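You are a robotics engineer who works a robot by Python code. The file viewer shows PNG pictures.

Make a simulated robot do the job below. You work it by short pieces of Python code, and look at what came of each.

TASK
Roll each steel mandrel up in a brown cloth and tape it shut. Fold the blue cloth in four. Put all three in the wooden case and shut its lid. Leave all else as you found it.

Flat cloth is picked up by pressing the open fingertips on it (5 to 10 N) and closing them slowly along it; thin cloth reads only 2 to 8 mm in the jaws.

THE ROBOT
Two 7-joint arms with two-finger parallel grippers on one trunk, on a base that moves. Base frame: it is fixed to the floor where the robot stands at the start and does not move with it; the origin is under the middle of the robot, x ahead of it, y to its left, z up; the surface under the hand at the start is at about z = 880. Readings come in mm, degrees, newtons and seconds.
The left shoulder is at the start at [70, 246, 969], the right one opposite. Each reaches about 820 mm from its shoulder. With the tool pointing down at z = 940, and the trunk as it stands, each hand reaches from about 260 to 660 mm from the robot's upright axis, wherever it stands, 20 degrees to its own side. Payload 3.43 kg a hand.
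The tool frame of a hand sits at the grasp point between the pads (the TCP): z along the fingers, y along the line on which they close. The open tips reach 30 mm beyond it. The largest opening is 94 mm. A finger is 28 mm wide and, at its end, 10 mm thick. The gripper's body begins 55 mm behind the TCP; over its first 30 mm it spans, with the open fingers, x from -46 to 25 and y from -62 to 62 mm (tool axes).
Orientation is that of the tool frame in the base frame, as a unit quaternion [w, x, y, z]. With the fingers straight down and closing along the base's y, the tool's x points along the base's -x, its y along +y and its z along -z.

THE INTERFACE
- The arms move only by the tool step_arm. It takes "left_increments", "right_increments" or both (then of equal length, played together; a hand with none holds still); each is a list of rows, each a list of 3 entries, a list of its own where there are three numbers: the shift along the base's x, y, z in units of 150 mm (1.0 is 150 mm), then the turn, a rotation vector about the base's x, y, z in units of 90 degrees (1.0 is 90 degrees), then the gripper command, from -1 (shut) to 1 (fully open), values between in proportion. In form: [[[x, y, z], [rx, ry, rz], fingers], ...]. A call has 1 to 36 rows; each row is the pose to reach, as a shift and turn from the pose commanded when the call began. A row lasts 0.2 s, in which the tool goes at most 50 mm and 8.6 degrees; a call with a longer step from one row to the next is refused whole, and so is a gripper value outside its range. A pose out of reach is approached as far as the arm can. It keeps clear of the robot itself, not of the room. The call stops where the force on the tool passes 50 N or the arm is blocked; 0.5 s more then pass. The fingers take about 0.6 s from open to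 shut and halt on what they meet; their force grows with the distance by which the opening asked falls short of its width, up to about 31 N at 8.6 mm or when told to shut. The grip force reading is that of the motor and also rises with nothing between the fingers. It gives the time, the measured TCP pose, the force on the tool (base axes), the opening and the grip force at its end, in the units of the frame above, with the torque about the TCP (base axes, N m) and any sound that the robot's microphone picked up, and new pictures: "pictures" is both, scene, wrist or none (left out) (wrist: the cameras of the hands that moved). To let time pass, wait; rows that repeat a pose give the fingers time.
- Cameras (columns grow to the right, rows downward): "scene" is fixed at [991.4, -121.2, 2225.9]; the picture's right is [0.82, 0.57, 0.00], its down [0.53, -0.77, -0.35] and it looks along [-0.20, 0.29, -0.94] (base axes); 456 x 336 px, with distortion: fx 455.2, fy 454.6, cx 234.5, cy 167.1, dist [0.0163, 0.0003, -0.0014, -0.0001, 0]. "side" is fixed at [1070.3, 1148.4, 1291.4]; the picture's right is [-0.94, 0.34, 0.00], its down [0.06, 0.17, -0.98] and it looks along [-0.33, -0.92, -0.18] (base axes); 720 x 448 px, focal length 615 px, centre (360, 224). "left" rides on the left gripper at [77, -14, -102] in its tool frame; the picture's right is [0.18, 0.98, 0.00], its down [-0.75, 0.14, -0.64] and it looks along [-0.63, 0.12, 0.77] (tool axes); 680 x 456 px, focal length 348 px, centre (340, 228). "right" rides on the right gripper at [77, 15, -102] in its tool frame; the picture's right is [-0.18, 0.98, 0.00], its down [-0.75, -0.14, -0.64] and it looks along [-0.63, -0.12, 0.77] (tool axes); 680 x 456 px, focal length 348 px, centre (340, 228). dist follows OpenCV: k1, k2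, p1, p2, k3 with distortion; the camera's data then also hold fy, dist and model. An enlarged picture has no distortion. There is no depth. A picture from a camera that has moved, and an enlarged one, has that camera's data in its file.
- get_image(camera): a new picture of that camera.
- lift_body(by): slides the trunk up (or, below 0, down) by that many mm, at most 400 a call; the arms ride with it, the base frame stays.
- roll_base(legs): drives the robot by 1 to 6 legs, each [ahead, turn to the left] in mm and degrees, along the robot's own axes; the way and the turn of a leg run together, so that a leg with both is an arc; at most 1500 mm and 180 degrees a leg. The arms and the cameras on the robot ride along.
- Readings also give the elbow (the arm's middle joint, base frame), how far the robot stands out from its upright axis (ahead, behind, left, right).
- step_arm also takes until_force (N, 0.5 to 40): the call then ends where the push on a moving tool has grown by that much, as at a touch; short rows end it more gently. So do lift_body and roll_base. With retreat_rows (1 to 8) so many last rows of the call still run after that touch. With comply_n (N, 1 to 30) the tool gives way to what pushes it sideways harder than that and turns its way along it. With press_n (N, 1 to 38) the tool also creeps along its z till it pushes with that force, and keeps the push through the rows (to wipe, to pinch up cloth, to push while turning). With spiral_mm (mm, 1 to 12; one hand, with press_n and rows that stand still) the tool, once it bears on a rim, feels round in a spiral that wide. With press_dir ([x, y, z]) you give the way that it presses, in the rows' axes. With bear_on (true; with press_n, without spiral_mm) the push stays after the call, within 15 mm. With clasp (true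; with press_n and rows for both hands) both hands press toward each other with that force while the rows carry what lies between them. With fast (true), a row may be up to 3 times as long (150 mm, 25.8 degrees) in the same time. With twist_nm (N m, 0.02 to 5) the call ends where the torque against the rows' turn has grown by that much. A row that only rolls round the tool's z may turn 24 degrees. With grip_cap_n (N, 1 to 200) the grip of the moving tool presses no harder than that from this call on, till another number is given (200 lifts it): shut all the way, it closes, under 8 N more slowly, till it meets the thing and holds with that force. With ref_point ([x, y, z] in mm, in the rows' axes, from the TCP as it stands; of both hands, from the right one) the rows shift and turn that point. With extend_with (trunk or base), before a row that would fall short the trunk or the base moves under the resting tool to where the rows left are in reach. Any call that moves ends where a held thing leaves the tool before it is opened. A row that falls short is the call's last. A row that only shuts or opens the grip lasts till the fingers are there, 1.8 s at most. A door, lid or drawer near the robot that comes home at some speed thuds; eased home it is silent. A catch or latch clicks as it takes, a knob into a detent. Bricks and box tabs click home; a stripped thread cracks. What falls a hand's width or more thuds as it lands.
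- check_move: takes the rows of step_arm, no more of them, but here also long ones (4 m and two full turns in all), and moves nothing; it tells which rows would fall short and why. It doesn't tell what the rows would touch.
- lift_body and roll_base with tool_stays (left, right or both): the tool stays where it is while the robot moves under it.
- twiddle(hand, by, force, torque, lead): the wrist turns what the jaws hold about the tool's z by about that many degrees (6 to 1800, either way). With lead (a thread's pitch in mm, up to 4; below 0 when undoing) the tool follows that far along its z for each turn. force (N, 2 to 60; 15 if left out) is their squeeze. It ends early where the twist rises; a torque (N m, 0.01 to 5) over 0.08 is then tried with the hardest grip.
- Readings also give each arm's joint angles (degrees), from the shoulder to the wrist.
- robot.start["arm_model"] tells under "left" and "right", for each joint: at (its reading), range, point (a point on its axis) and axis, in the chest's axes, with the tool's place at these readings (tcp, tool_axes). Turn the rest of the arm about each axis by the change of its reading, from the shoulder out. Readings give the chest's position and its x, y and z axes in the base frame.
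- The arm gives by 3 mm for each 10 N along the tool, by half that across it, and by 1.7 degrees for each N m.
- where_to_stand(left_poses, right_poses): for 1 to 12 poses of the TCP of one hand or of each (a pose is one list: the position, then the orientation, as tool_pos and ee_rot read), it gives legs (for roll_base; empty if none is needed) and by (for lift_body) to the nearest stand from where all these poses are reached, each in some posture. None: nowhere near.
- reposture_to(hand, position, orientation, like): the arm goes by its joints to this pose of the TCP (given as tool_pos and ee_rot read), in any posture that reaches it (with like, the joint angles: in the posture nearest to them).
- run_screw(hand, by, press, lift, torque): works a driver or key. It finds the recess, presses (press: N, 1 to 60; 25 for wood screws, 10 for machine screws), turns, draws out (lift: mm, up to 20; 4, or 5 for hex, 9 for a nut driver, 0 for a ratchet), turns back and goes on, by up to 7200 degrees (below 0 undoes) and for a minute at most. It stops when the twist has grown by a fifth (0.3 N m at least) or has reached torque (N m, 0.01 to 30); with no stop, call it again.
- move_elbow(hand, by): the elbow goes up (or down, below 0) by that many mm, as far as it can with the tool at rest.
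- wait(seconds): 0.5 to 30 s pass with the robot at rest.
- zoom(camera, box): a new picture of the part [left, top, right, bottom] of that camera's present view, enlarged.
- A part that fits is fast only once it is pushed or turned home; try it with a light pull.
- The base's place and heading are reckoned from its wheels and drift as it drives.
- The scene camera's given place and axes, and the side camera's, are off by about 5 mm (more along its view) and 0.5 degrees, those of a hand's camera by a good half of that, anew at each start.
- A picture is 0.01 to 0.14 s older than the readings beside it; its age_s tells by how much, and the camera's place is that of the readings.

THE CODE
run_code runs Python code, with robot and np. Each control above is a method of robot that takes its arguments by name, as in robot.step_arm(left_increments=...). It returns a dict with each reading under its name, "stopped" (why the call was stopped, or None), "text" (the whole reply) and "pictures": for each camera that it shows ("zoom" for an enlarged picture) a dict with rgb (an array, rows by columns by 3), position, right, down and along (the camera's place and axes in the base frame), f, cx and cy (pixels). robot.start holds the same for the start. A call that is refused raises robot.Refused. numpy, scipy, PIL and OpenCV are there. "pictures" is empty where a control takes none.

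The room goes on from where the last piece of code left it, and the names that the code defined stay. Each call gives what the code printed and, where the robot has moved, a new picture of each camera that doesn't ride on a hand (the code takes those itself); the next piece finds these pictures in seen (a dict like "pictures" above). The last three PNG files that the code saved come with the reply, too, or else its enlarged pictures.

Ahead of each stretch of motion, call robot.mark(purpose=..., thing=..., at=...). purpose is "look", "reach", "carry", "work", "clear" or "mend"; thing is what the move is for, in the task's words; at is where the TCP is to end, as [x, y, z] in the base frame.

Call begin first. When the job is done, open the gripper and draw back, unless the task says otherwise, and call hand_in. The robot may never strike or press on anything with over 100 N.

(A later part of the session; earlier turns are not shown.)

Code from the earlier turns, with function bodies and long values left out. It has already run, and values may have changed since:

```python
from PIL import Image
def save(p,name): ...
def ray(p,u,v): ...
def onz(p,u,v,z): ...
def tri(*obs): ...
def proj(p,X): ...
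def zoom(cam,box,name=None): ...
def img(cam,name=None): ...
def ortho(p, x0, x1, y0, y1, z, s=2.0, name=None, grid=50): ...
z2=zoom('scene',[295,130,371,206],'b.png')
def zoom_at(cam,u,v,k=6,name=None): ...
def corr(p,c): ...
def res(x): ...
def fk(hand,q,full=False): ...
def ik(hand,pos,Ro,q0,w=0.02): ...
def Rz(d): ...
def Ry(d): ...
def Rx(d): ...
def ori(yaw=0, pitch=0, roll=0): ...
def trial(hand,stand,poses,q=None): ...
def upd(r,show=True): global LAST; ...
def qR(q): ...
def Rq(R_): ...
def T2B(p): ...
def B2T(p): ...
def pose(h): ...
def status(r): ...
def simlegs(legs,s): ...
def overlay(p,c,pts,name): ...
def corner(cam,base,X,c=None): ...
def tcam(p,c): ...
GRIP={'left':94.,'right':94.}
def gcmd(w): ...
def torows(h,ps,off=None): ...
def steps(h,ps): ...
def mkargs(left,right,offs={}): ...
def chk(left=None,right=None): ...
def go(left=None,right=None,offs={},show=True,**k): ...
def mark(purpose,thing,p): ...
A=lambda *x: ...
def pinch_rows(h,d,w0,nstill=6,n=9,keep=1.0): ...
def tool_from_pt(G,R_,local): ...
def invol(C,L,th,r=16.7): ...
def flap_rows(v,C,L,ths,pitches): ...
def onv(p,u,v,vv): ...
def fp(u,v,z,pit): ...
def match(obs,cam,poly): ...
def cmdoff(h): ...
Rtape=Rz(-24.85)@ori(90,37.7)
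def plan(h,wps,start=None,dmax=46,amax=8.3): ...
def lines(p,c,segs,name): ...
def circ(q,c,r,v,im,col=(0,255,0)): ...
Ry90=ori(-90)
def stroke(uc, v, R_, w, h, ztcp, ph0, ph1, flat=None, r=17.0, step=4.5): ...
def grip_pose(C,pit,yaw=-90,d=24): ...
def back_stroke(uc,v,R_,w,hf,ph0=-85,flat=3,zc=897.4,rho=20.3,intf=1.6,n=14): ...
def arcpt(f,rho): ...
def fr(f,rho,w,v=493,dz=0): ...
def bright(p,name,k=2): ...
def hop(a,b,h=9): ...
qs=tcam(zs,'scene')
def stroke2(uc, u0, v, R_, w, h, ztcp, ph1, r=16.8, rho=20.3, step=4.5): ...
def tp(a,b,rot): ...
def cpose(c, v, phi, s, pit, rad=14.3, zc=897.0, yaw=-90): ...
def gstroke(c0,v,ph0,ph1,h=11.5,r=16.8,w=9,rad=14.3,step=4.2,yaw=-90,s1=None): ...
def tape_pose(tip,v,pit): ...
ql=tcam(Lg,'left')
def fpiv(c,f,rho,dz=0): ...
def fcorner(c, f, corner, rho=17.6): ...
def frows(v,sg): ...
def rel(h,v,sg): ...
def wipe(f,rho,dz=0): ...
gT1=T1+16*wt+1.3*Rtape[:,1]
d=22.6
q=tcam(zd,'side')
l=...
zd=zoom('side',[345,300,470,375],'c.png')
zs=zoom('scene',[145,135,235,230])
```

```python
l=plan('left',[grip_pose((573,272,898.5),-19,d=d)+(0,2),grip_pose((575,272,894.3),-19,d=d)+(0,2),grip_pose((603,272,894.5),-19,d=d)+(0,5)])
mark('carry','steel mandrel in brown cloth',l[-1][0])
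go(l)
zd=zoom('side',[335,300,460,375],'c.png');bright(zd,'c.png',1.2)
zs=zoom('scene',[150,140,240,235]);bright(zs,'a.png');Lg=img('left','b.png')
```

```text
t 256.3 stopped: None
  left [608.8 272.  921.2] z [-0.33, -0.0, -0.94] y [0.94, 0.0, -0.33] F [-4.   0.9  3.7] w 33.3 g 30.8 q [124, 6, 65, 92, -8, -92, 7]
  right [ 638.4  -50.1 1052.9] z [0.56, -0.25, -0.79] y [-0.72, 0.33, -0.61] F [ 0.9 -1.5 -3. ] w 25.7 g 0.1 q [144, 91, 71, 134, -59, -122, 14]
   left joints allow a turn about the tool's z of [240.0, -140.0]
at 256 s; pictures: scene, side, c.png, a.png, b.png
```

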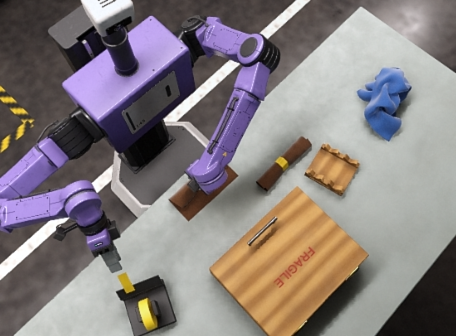

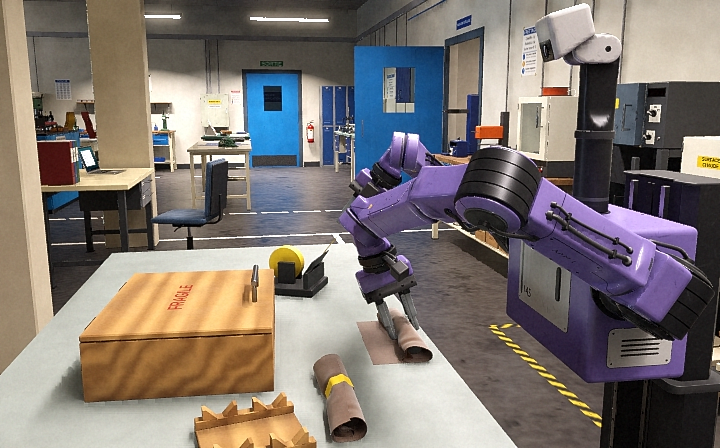

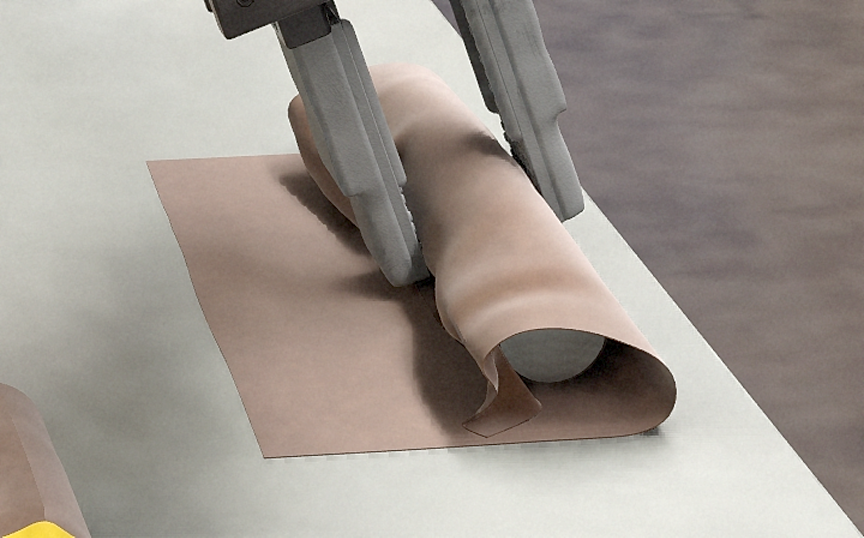

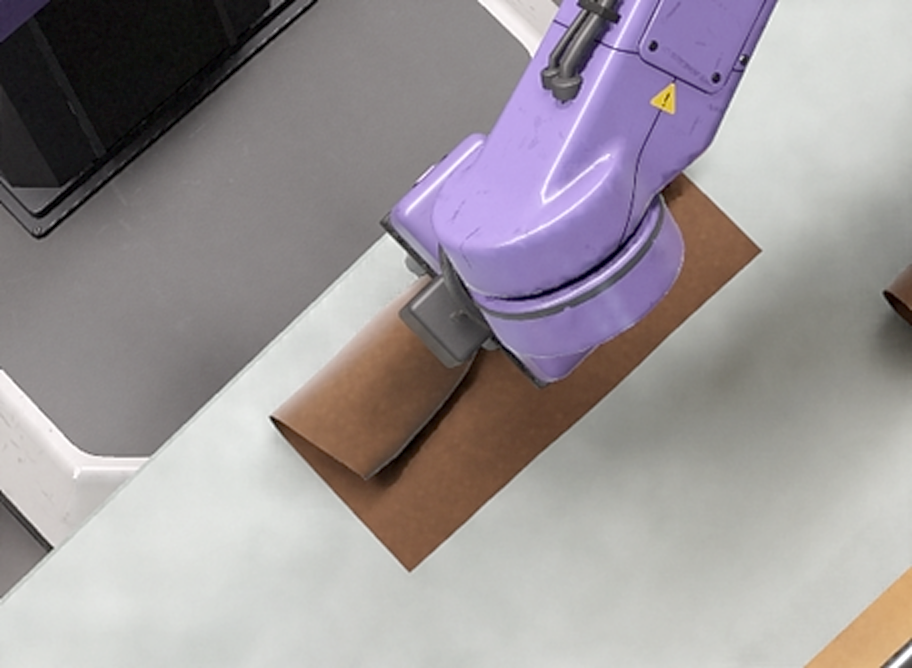

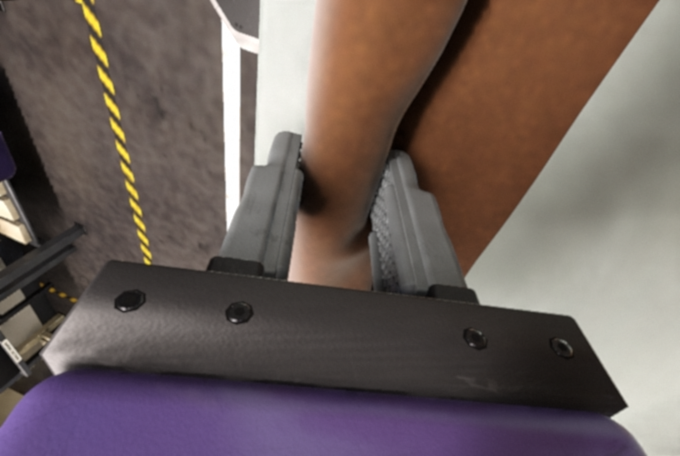

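```python
g,R_=grip_pose((601,272,898),-14,d=24.5)
off=A(1.8,0,-4.0)
l=[grip_pose((601,272,898),-17,d=24.5)+(0,),(g,R_,0),(g,R_,42),(g+[1,0,2],R_,50),(g+[2,0,6],ori(-90,-10),54)]
r=plan('right',[(gT1,Rtape,25,6),(gT1,Rtape,25,1),(gT1,Rtape,0,4)])
mark('clear','steel mandrel in brown cloth',l[-1][0])
go(l,r,offs={'left':off})
zd=zoom('side',[335,300,460,375],'c.png');bright(zd,'c.png',1.2)
zr2=zoom('right',[250,70,430,190],'a.png');Lg=img('left','b.png')
```

```text
t 259.9 stopped: None
  left [608.4 272.4 926.9] z [-0.16, -0.0, -0.99] y [0.99, 0.0, -0.16] F [-0.1  0.4 -0.7] w 53.8 g 0.0 q [130, 7, 65, 98, -17, -85, 8]
  right [ 664.7  -61.6 1016.8] z [0.55, -0.26, -0.79] y [-0.72, 0.33, -0.61] F [ 0.4 -0.8 -2.8] w 1.7 g 31.0 q [140, 91, 66, 132, -70, -113, 8]
   left_mean force [0.01, 0.45, -0.57]
   right_mean force [0.6, -1.22, -3.06]
   left joints allow a turn about the tool's z of [240.0, -150.0]
   right joints allow a turn about the tool's z of [160.0, -180.0]
at 260 s; pictures: scene, side, c.png, a.png, b.png
```

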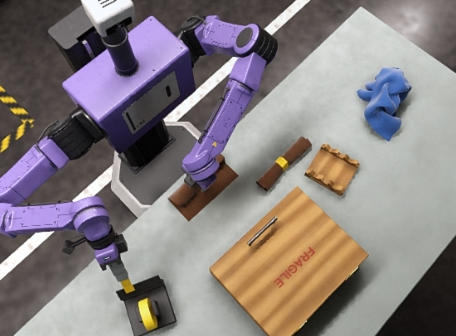

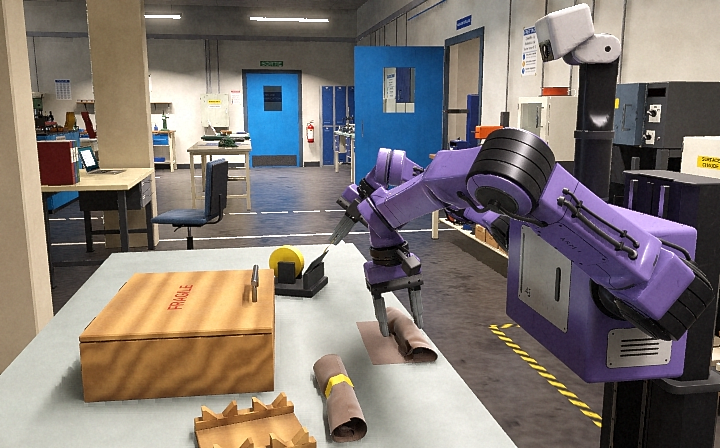

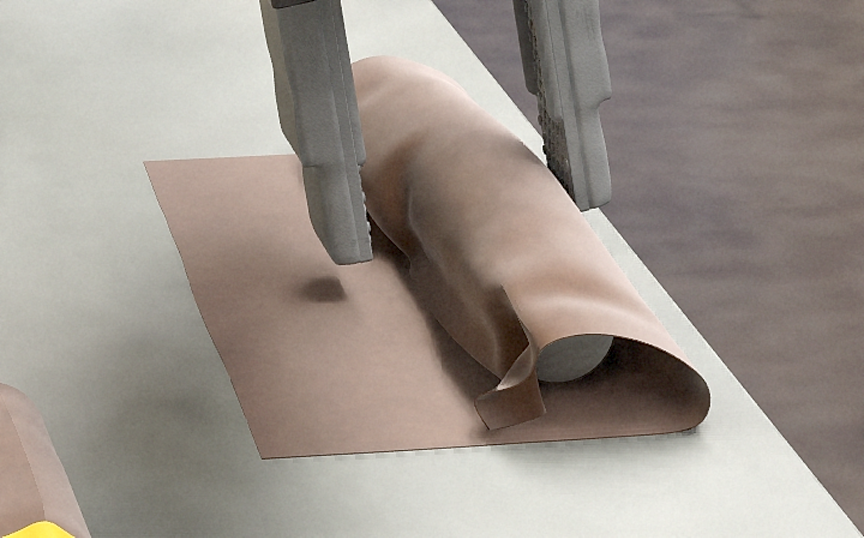

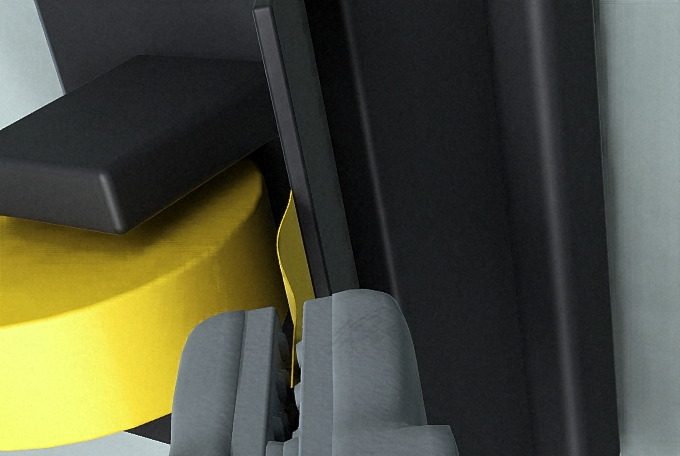

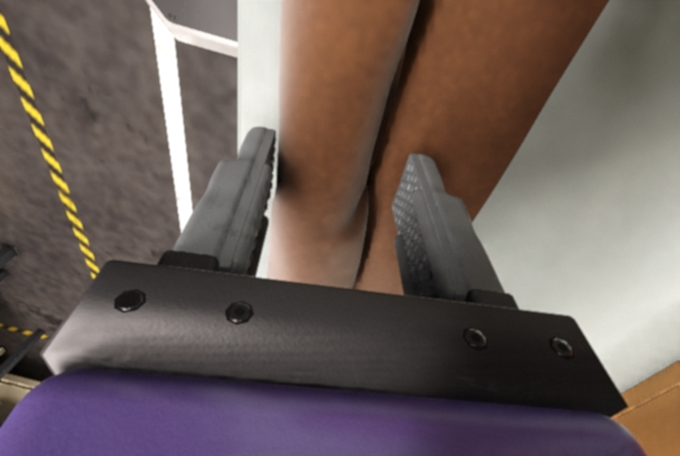

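```python
import inspect
print(pose('left'),pose('right'),GRIP)
```

```text
(array([608.4, 272.4, 926.9]), array([[-0. ,  1. , -0.2],
       [ 1. ,  0. , -0. ],
       [-0. , -0.2, -1. ]])) (array([ 664.7,  -61.6, 1016.8]), array([[-0.4, -0.7,  0.6],
       [-0.9,  0.3, -0.3],
       [ 0. , -0.6, -0.8]])) {'left': 54, 'right': np.float64(0.0)}
at 260 s; pictures: none, as the robot has not moved
```

```python
pz=zoom('side',[335,300,460,375]);q=tcam(pz,'side');im=pz['rgb'].copy()
im=np.ascontiguousarray(im)
circ(q,(598,897),16,346,im)
Image.fromarray(im).save('a.png')
pl=img('left','b.png')
ps=zoom('scene',[130,130,300,260],'c.png')
```

```text
at 260 s; pictures: a.png, b.png, c.png
```

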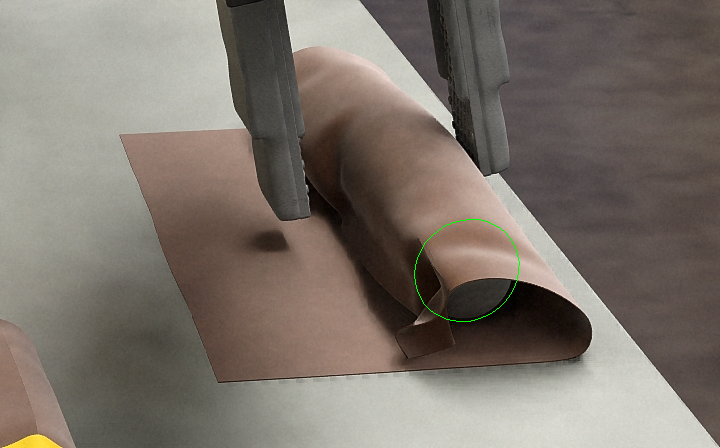

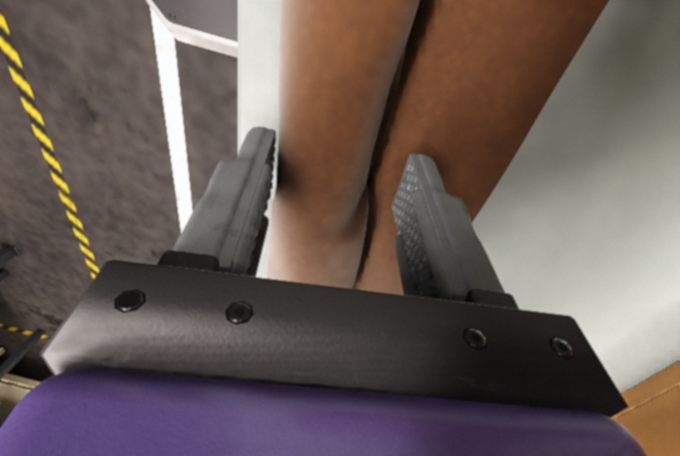

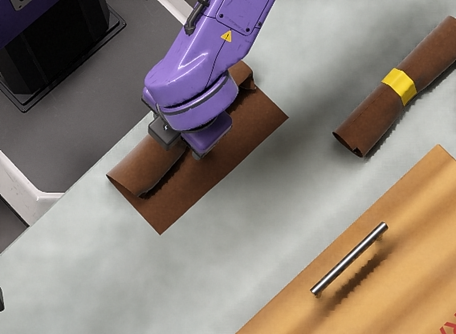

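```python
rows_s,cend=back_stroke(598,272,Ry90,9,14.5,ph0=-60,flat=23,intf=2.1)
p0=rows_s[0][0]
ap=plan('left',[(A(609,272,950),ori(-90,-6),54,2),(A(588,272,955),ori(-90,-2),25,2),(A(568,272,948),Ry90,9,2),(p0+[-1.5,0,1.5],Ry90,9,2)])
print(len(ap),len(rows_s),cend,rows_s[-1][0]);print(chk(ap+rows_s[:26],None))
mark('work','roll the second mandrel up in its brown cloth',rows_s[-1][0])
allr=ap+rows_s
if len(allr)>36:
    rows_s,cend=back_stroke(598,272,Ry90,9,14.5,ph0=-60,flat=23,intf=2.1,n=36-len(ap)-13);allr=ap+rows_s
print(len(allr))
go(allr)
pz=zoom('side',[315,290,460,380]);q=tcam(pz,'side');im=np.ascontiguousarray(pz['rgb'].copy())
circ(q,(cend,897),16,346,im)
Image.fromarray(im).save('a.png')
pl=img('left','b.png')
```

```text
8 27 641.4611929528303 [653.  272.  941.8]
left 34 rows, max step (np.float64(13.1), 2.2)
every row is in reach
None
35
t 267.5 stopped: None
  left [654.1 272.2 943.6] z [-0.01, 0.0, -1.0] y [1.0, -0.0, -0.01] F [-0.7 -0.4  3.9] w 8.9 g 0.0 q [131, 6, 64, 94, -23, -85, 7]
  right [ 664.4  -61.5 1016.9] z [0.55, -0.26, -0.79] y [-0.72, 0.33, -0.61] F [ 1.  -1.  -2.9] w 1.7 g 30.5 q [140, 91, 66, 132, -69, -113, 8]
   left joints allow a turn about the tool's z of [240.0, -140.0]
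at 268 s; pictures: scene, side, a.png, b.png
```

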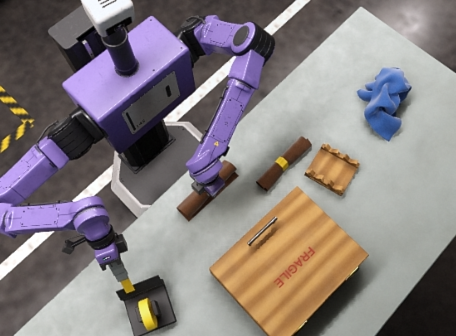

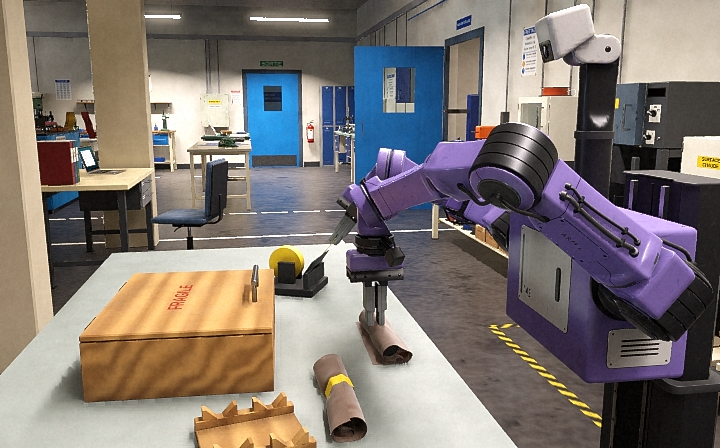

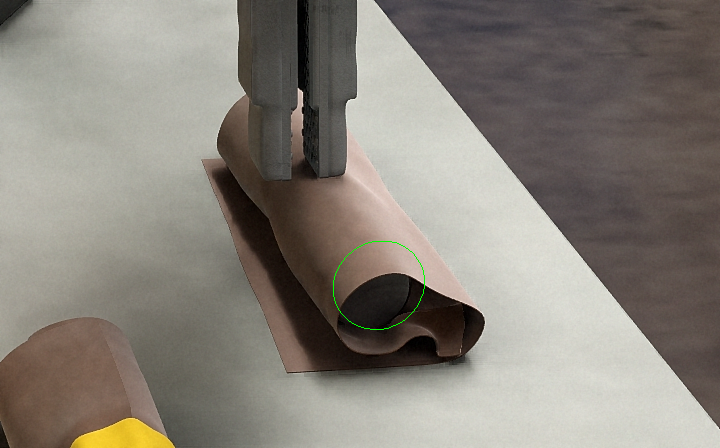

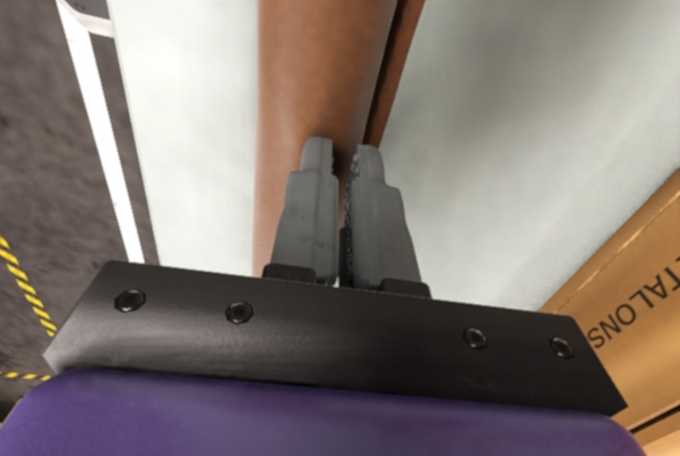

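```python
print(onz(q,(288,372),881),onz(q,(202,160),881))
ql=tcam(pl,'left')
print([onz(ql,p,881).round(1) for p in [(421,0),(380,140)]])
sc=zoom('scene',[165,145,265,230]);qs=tcam(sc,'scene')
ortho(qs,560,760,130,420,890,3.0,'c.png',grid=20)
pz=zoom('side',[350,320,430,375]);q=tcam(pz,'side');im=np.ascontiguousarray(bright(pz,'d.png',1.8) if False else np.clip(pz['rgb'].astype(float)*1.8,0,255).astype('u1'))
circ(q,(643,897),16,346,im)
Image.fromarray(im).save('a.png')
```

```text
Traceback (most recent call last):
  File "code92", line 1, in <module>
    print(onz(q,(288,372),881),onz(q,(202,160),881))
          ~~~^^^^^^^^^^^^^^^^^
TypeError: onz() missing 1 required positional argument: 'z'
at 268 s; pictures: none, as the robot has not moved
```

```python
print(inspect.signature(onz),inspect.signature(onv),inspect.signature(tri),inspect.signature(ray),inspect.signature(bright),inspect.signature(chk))
print(onz(q,288,372,881),onz(q,202,160,881))
ql=tcam(pl,'left')
print([onz(ql,*p,881).round(1) for p in [(421,0),(380,140)]])
sc=zoom('scene',[165,145,265,230]);qs=tcam(sc,'scene')
ortho(qs,560,760,130,420,890,3.0,'c.png',grid=20)
pz=zoom('side',[350,320,430,375]);q=tcam(pz,'side');im=np.ascontiguousarray(np.clip(pz['rgb'].astype(float)*1.8,0,255).astype('u1'))
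circ(q,(643,897),16,346,im)
Image.fromarray(im).save('a.png')
```

```text
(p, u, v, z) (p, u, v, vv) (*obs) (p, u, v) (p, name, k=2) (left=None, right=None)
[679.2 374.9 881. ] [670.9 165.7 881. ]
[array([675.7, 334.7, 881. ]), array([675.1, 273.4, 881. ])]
at 268 s; pictures: c.png, a.png
```

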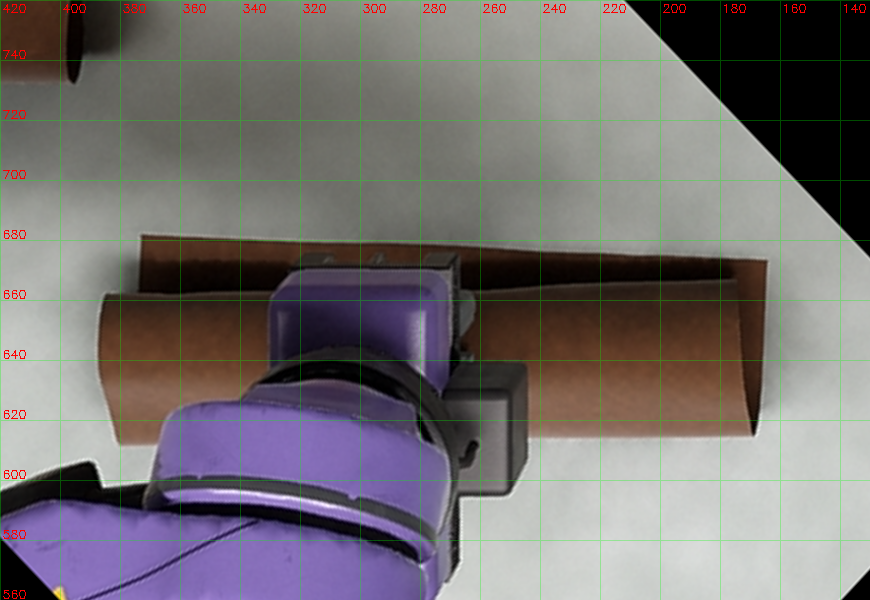

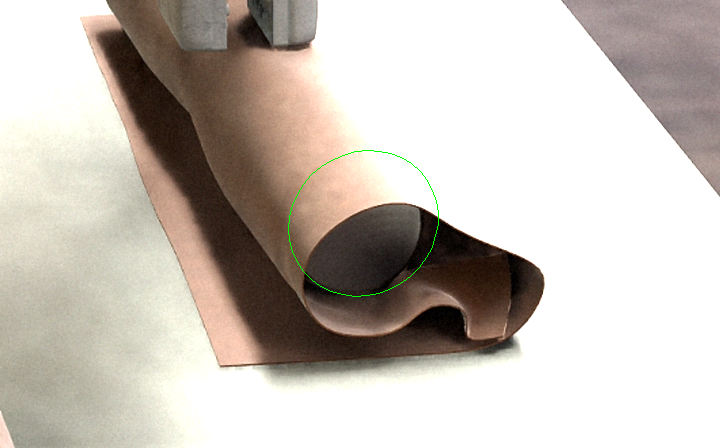

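```python
rows_s,cend=back_stroke(644,274,Ry90,9,14.5,ph0=-58,flat=23,intf=2.1)
p0=rows_s[0][0]
ap=plan('left',[(A(653,272,952),Ry90,9,1),(A(635,273,955),Ry90,9,1),(A(617,274,949),Ry90,9,2),(p0+[-1.0,0,2],Ry90,9,2)])
allr=ap+rows_s;print(len(allr),cend)
mark('work','roll the second mandrel up in its brown cloth',rows_s[-1][0])
go(allr)
pz=zoom('side',[305,290,450,380]);q=tcam(pz,'side');im=np.ascontiguousarray(np.clip(pz['rgb'].astype(float)*1.5,0,255).astype('u1'))
circ(q,(cend+3,897),16,346,im)
Image.fromarray(im).save('a.png')
pl=img('left','b.png')
sc=zoom('scene',[175,150,275,235]);qs=tcam(sc,'scene')
ortho(qs,600,800,130,420,890,3.0,'c.png',grid=20);
```

```text
33 686.779153187736
t 274.6 stopped: None
  left [698.3 273.7 943.6] z [0.01, 0.0, -1.0] y [1.0, -0.0, 0.01] F [ 0.1 -0.6  8.7] w 8.6 g 0.0 q [128, 4, 62, 85, -23, -88, 3]
  right [ 664.8  -61.7 1016.4] z [0.55, -0.26, -0.79] y [-0.72, 0.33, -0.61] F [ 2.8 -1.4 -2.7] w 1.7 g 30.7 q [140, 91, 66, 132, -70, -113, 8]
   left joints allow a turn about the tool's z of [230.0, -130.0]
at 275 s; pictures: scene, side, a.png, b.png, c.png
```

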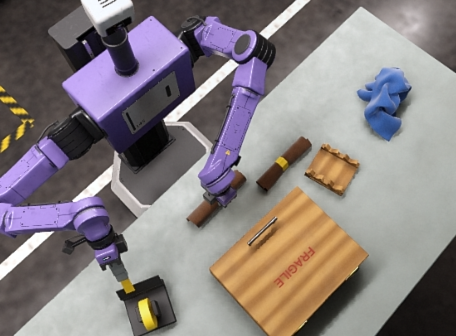

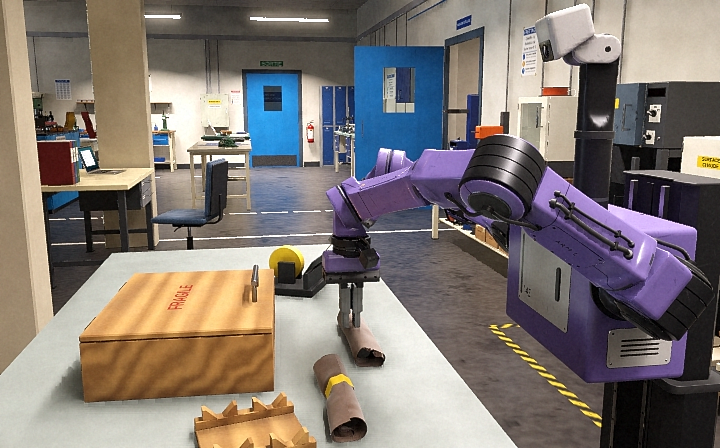

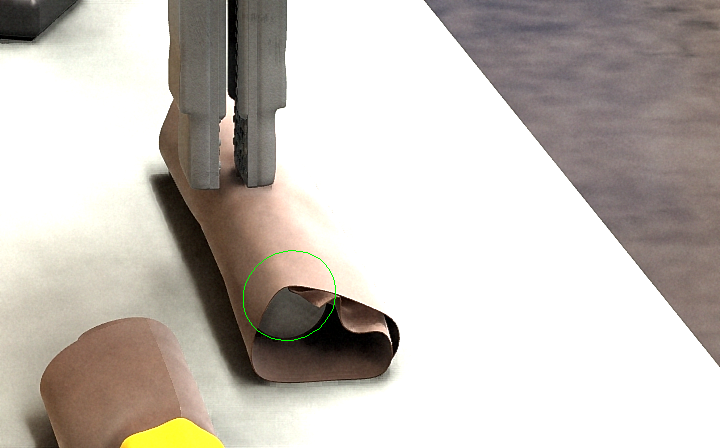

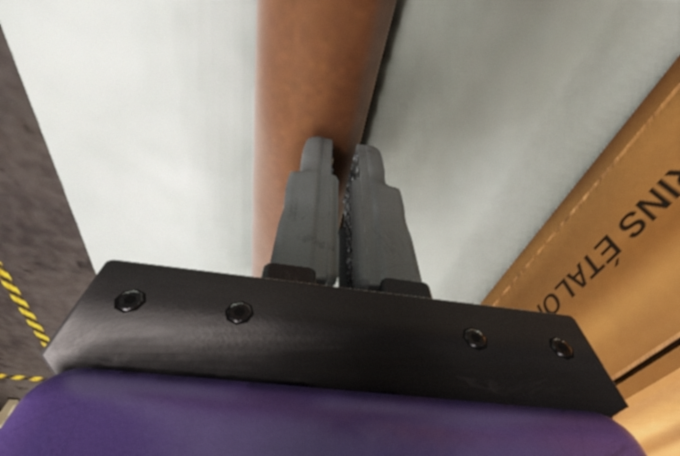

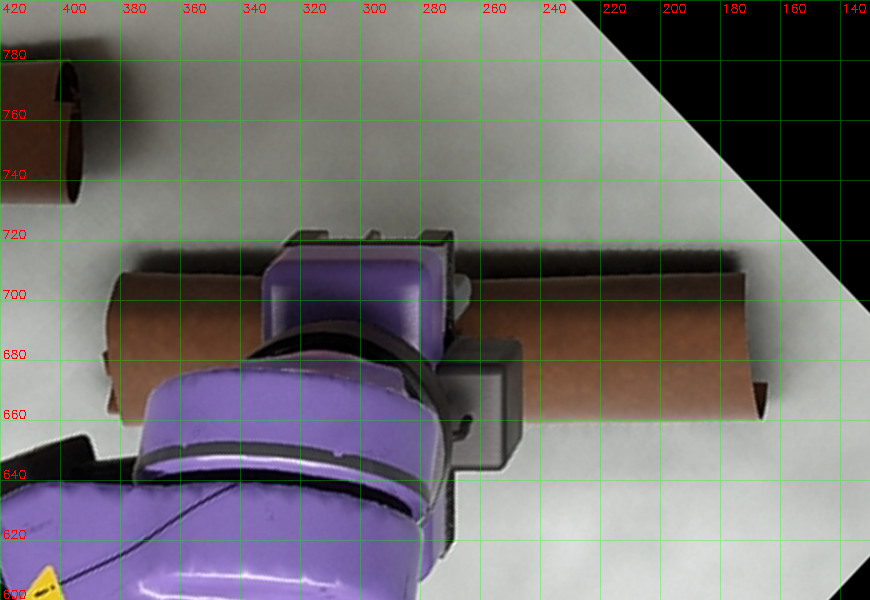

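```python
pz=zoom('side',[335,330,400,372]);q=tcam(pz,'side');im=np.ascontiguousarray(np.clip(pz['rgb'].astype(float)*2.2,0,255).astype('u1'))
circ(q,(690,897),16,346,im)
Image.fromarray(im).save('a.png')
print(pz['rgb'].shape)
```

```text
(448, 720, 3)
at 275 s; pictures: a.png
```

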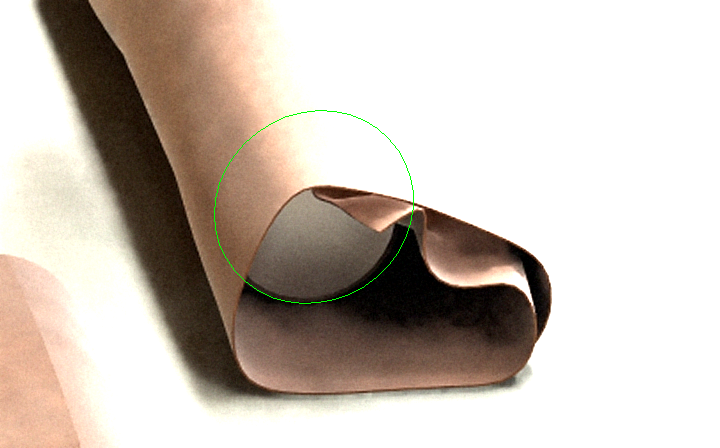

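```python
VT=270.;VH=VT+29
rows_s,cend=gstroke(690,VH,-42,16)
p0=rows_s[0][0];print(p0,rows_s[-1][0],len(rows_s),cend)
ap=plan('left',[(A(697,275,952),Ry90,9,1),(A(682,286,956),Ry90,9,1),(A(666,VH,951),Ry90,9,2),(p0+[-1.0,0,2.5],Ry90,9,2)])
allr=ap+rows_s;print(len(allr));chk(allr,None)
mark('work','roll the second mandrel up in its brown cloth',rows_s[-1][0])
go(allr)
pz=zoom('side',[290,290,420,375]);q=tcam(pz,'side');im=np.ascontiguousarray(np.clip(pz['rgb'].astype(float)*1.5,0,255).astype('u1'))
circ(q,(cend+4,897),16,346,im)
Image.fromarray(im).save('a.png')
pl=img('left','b.png')
sc=zoom('scene',[180,155,280,240]);qs=tcam(sc,'scene')
ortho(qs,640,840,130,420,912,3.0,'c.png',grid=20);
```

```text
[665.8 299.  938.1] [755.4 299.  936.4] 22 732.100045575785
28
left 28 rows, max step (np.float64(19.0), 1.9)
every row is in reach
t 280.6 stopped: None
  left [755.2 298.2 939.5] z [-0.28, -0.0, -0.96] y [0.96, 0.0, -0.28] F [ 0.8 -1.1 15.3] w 9.2 g 0.9 q [116, -1, 60, 57, -2, -112, -4]
  right [ 664.8  -62.  1016. ] z [0.55, -0.26, -0.79] y [-0.72, 0.33, -0.61] F [ 4.2 -1.4 -3. ] w 1.7 g 30.8 q [140, 91, 66, 132, -70, -113, 8]
   left joints allow a turn about the tool's z of [210.0, -170.0]
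at 281 s; pictures: scene, side, a.png, b.png, c.png
```

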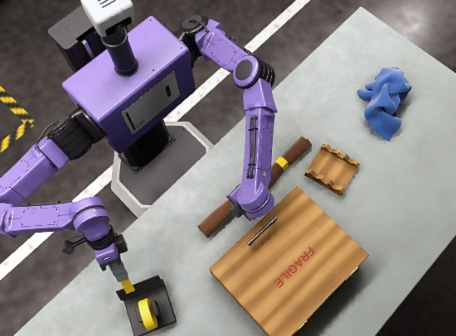

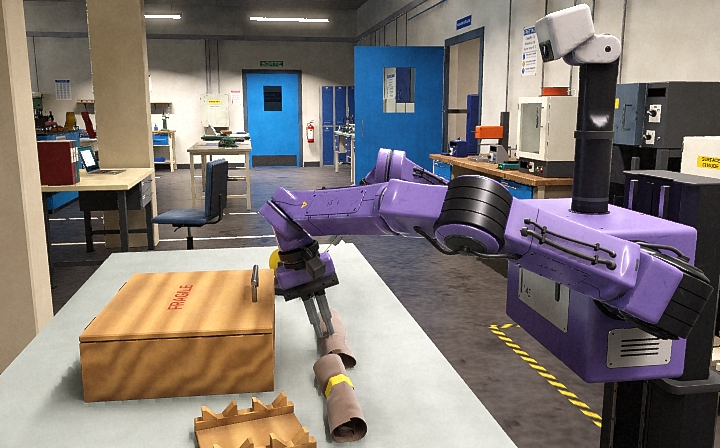

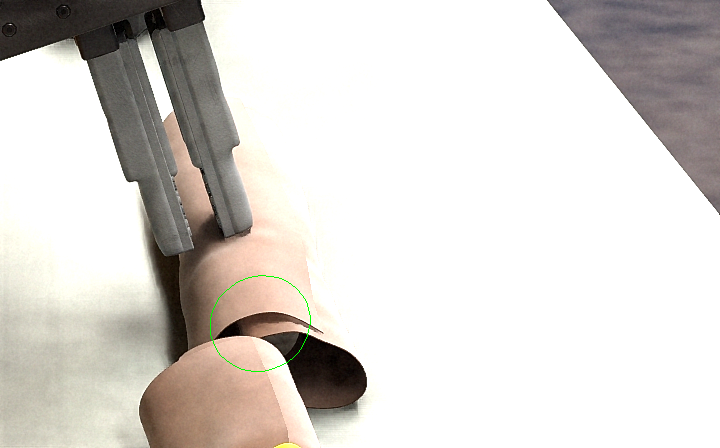

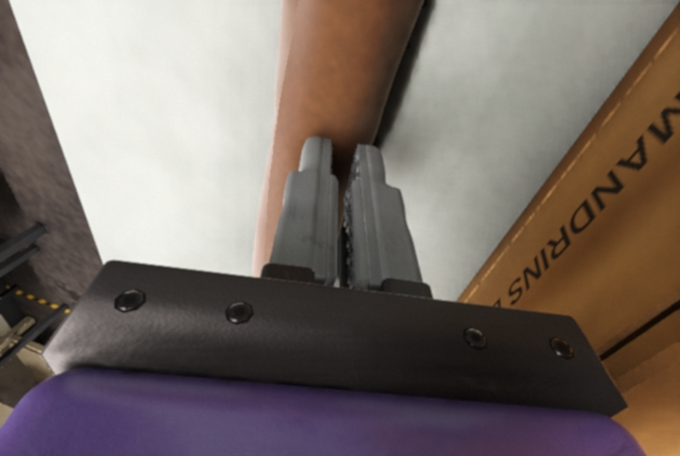

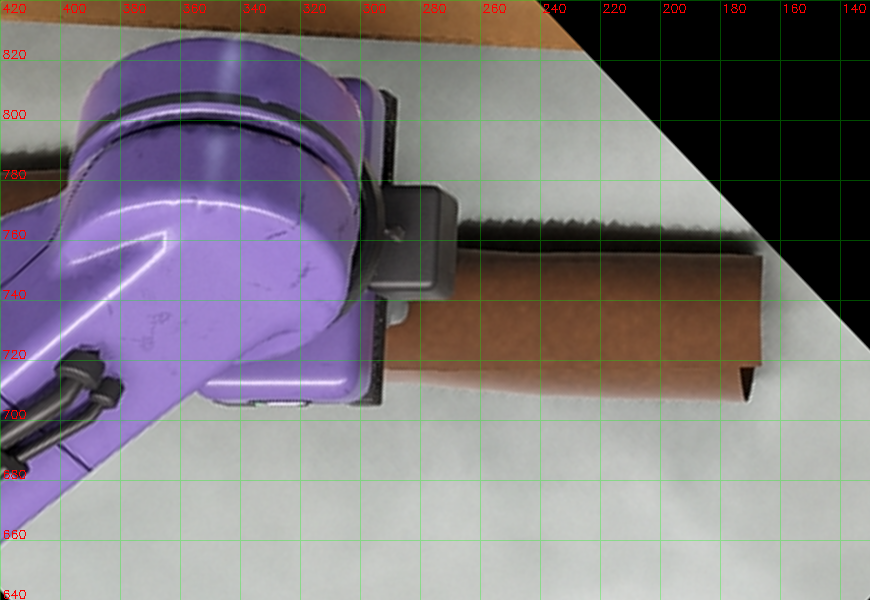

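```python
ql=tcam(pl,'left')
def tang(q_,px,r=17.3,zc=897.3,side=1):
    d=ray(q_,*px); o=q_['position']
    d2=A(d[0],0,d[2]);d2/=np.linalg.norm(d2);n=A(-d2[2],0,d2[0])
    if n[0]*side<0:n=-n
    # centre c: (o-c).n = r
    c=(o@n-r-zc*n[2])/n[0]
    P=o+d*((A(c,0,zc)-o)@d2)/(d@d2)
    return round(c,1),P.round(1)
z1=zoom('left',[230,0,470,280]);qz=tcam(z1,'left');bright(z1,'b.png',1.8)
for px in[(380,140),(397,80),(420,10)]:print('front',tang(ql,px))
for px in[(255,250),(272,140),(279,60),(283,5)]:print('back',tang(ql,px,side=-1))
print('tail corner',onv(q,322,332,375))
z2=zoom('side',[305,305,365,370]);bright(z2,'a.png',1.1)
z3=img('right','c.png')
```

```text
Traceback (most recent call last):
  File "code97", line 11, in <module>
    for px in[(380,140),(397,80),(420,10)]:print('front',tang(ql,px))
                                                         ~~~~^^^^^^^
  File "code97", line 4, in tang
    d2=A(d[0],0,d[2]);d2/=np.linalg.norm(d2);n=A(-d2[2],0,d2[0])
                ~^^^
IndexError: tuple index out of range
at 281 s; pictures: b.png
```

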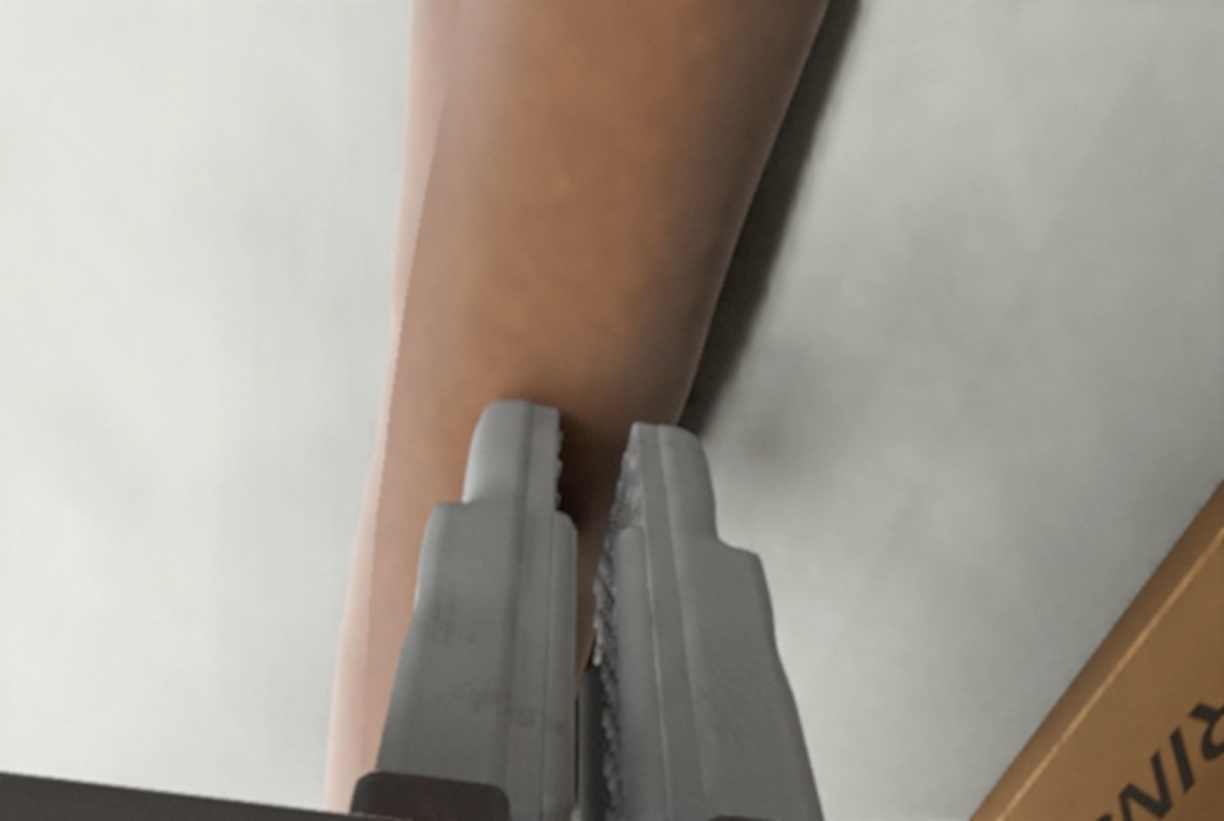

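```python
def tang(q_,px,r=17.3,zc=897.3,side=1):
    o,d=ray(q_,*px)
    d2=A(d[0],0,d[2]);d2/=np.linalg.norm(d2);n=A(-d2[2],0,d2[0])
    if n[0]*side<0:n=-n
    c=(o@n-r-zc*n[2])/n[0]
    P=o+d*((A(c,0,zc)-o)@d2)/(d@d2)
    return round(c,1),P.round(1)
for px in[(380,140),(397,80),(420,10)]:print('front',tang(ql,px))
for px in[(255,250),(272,140),(279,60),(283,5)]:print('back',tang(ql,px,side=-1))
print('tail corner',onv(q,322,332,375))
k=z1['rgb'].shape[1]/1224
for px in [(462,10),(405,300),(370,560),(365,720)]: print('seam',onz(qz,px[0]*k,px[1]*k,911).round(1),onz(qz,px[0]*k,px[1]*k,905).round(1))
z2=zoom('side',[305,305,365,370]);bright(z2,'a.png',1.1)
z3=img('right','c.png')
```

```text
front (np.float64(742.7), array([760. , 309.1, 896.1]))
front (np.float64(742.7), array([760. , 335. , 896.1]))
front (np.float64(743.8), array([761.1, 359.3, 896.2]))
back (np.float64(722.8), array([707.1, 224.4, 904.6]))
back (np.float64(728.8), array([712.8, 297.4, 904. ]))
back (np.float64(729.4), array([713.4, 332.3, 903.9]))
back (np.float64(729.5), array([713.5, 351.1, 903.9]))
tail corner [721.1 375.  904.8]
seam [722. 354. 911.] [719.8 353.1 905. ]
seam [717.8 318.7 911. ] [715.4 316.2 905. ]
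seam [715.2 274.1 911. ] [712.6 269.5 905. ]
seam [716.3 237.7 911. ] [713.8 231.4 905. ]
at 281 s; pictures: a.png, c.png
```

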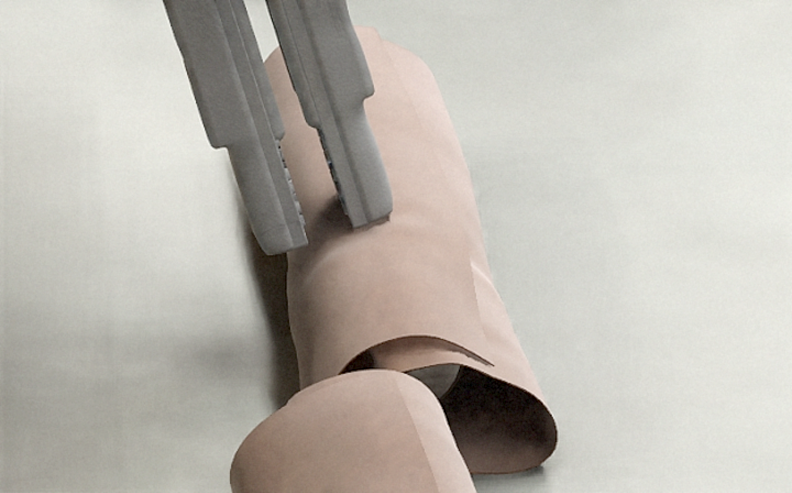

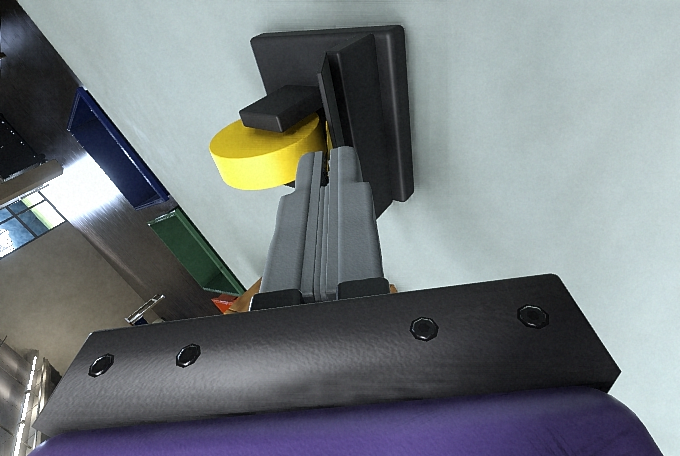

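```python
p,R_=pose('left')
base=cpose(736,VH,16,-6.3,-16,rad=16.0)[0];print(base,p)
d0=p-base
rows_s=[]
for k in np.linspace(0,1,11)[1:]:
    e=k-0.5*np.sin(2*np.pi*k)/(2*np.pi);d=10.6*e
    if d<5.2: ph=16;s=-6.3-d;pit=-16
    else: kk=(d-5.2)/5.4;ph=16+15*kk;s=-11.5;pit=-16+9*kk
    P,Rr=cpose(736+d,VH,ph,s,pit,rad=16.0+0.5*e)
    rows_s.append((P+d0*[1,1,1]+[0,0,2.4*e],Rr,9))
print(rows_s[-1][0])
mark('work','roll the second mandrel up in its brown cloth',rows_s[-1][0])
go(rows_s)
pl=img('left');ql=tcam(pl,'left');bright(pl,'b.png',1.5)
z2=zoom('side',[295,300,365,370]);bright(z2,'a.png',1.1)
```

```text
[754.7 299.  939.5] [755.2 298.2 939.5]
[771.8 298.2 941.5]
t 283.6 stopped: None
  left [771.5 298.7 934.1] z [-0.12, 0.01, -0.99] y [0.99, -0.0, -0.12] F [-0.3  0.4 -0.6] w 8.9 g 0.0 q [118, 1, 61, 63, -15, -102, -6]
  right [ 665.6  -62.  1016.3] z [0.55, -0.26, -0.79] y [-0.72, 0.33, -0.61] F [ 2.4 -2.5 -2.9] w 1.7 g 31.1 q [140, 91, 66, 132, -70, -113, 8]
   left joints allow a turn about the tool's z of [210.0, -160.0]
at 284 s; pictures: scene, side, b.png, a.png
```

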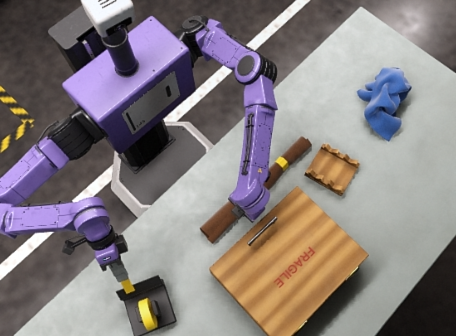

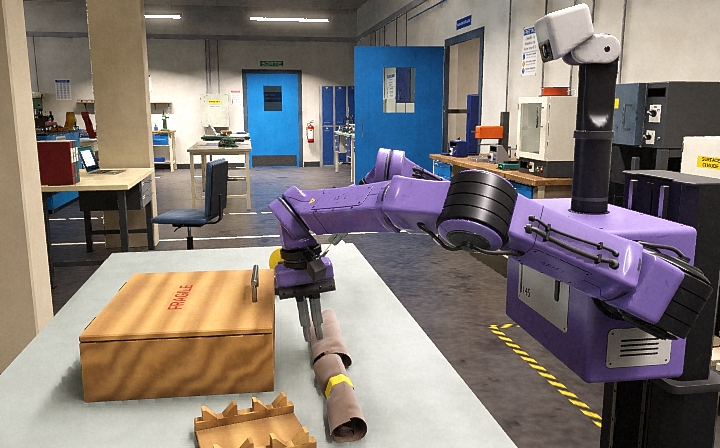

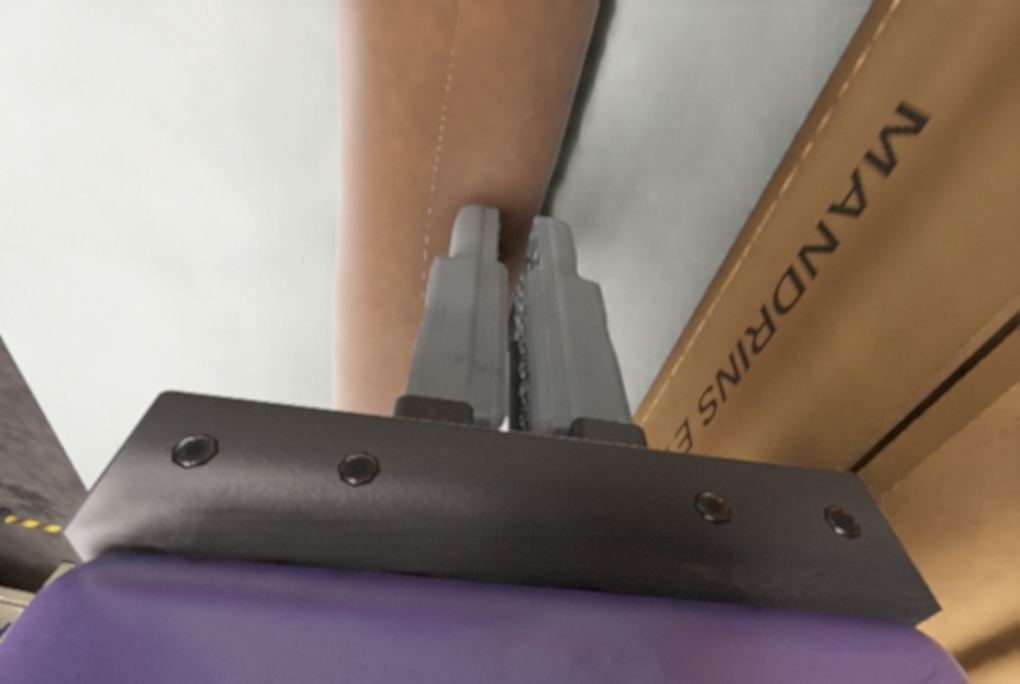

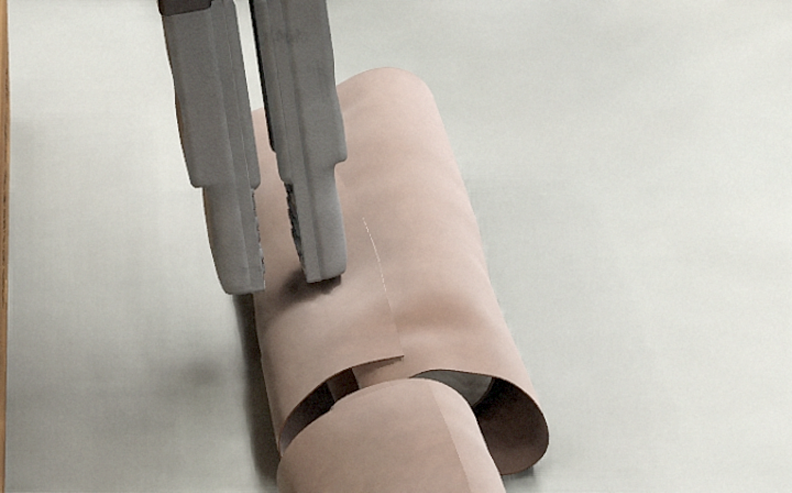

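```python
pz=zoom('side',[300,325,365,368]);q=tcam(pz,'side');im=np.ascontiguousarray(np.clip(pz['rgb'].astype(float)*1.6,0,255).astype('u1'))
circ(q,(736,897),16,346,im);circ(q,(741,897),16,346,im,(255,0,0))
Image.fromarray(im).save('a.png')
for px in[(364,140),(380,70),(397,5)]:print('front',tang(ql,px))
for px in[(222,270),(226,140),(228,10)]:print('back',tang(ql,px,side=-1))
for px in [(305,5),(291,100),(283,190)]: print('seam',onz(ql,*px,914).round(1))
sc=zoom('scene',[185,165,275,245]);qs=tcam(sc,'scene')
ortho(qs,680,820,140,340,905,4.0,'c.png',grid=20);
```

```text
front (np.float64(758.7), array([776. , 310.9, 898. ]))
front (np.float64(758.3), array([775.6, 339.4, 897.9]))
front (np.float64(758.7), array([776. , 360.5, 898. ]))
back (np.float64(729.7), array([713.8, 216.7, 904.1]))
back (np.float64(734.2), array([718.1, 299.6, 903.6]))
back (np.float64(736.1), array([719.9, 348.5, 903.4]))
seam [748.  356.6 914. ]
seam [746.4 326.8 914. ]
seam [746.6 287.7 914. ]
at 284 s; pictures: a.png, c.png
```

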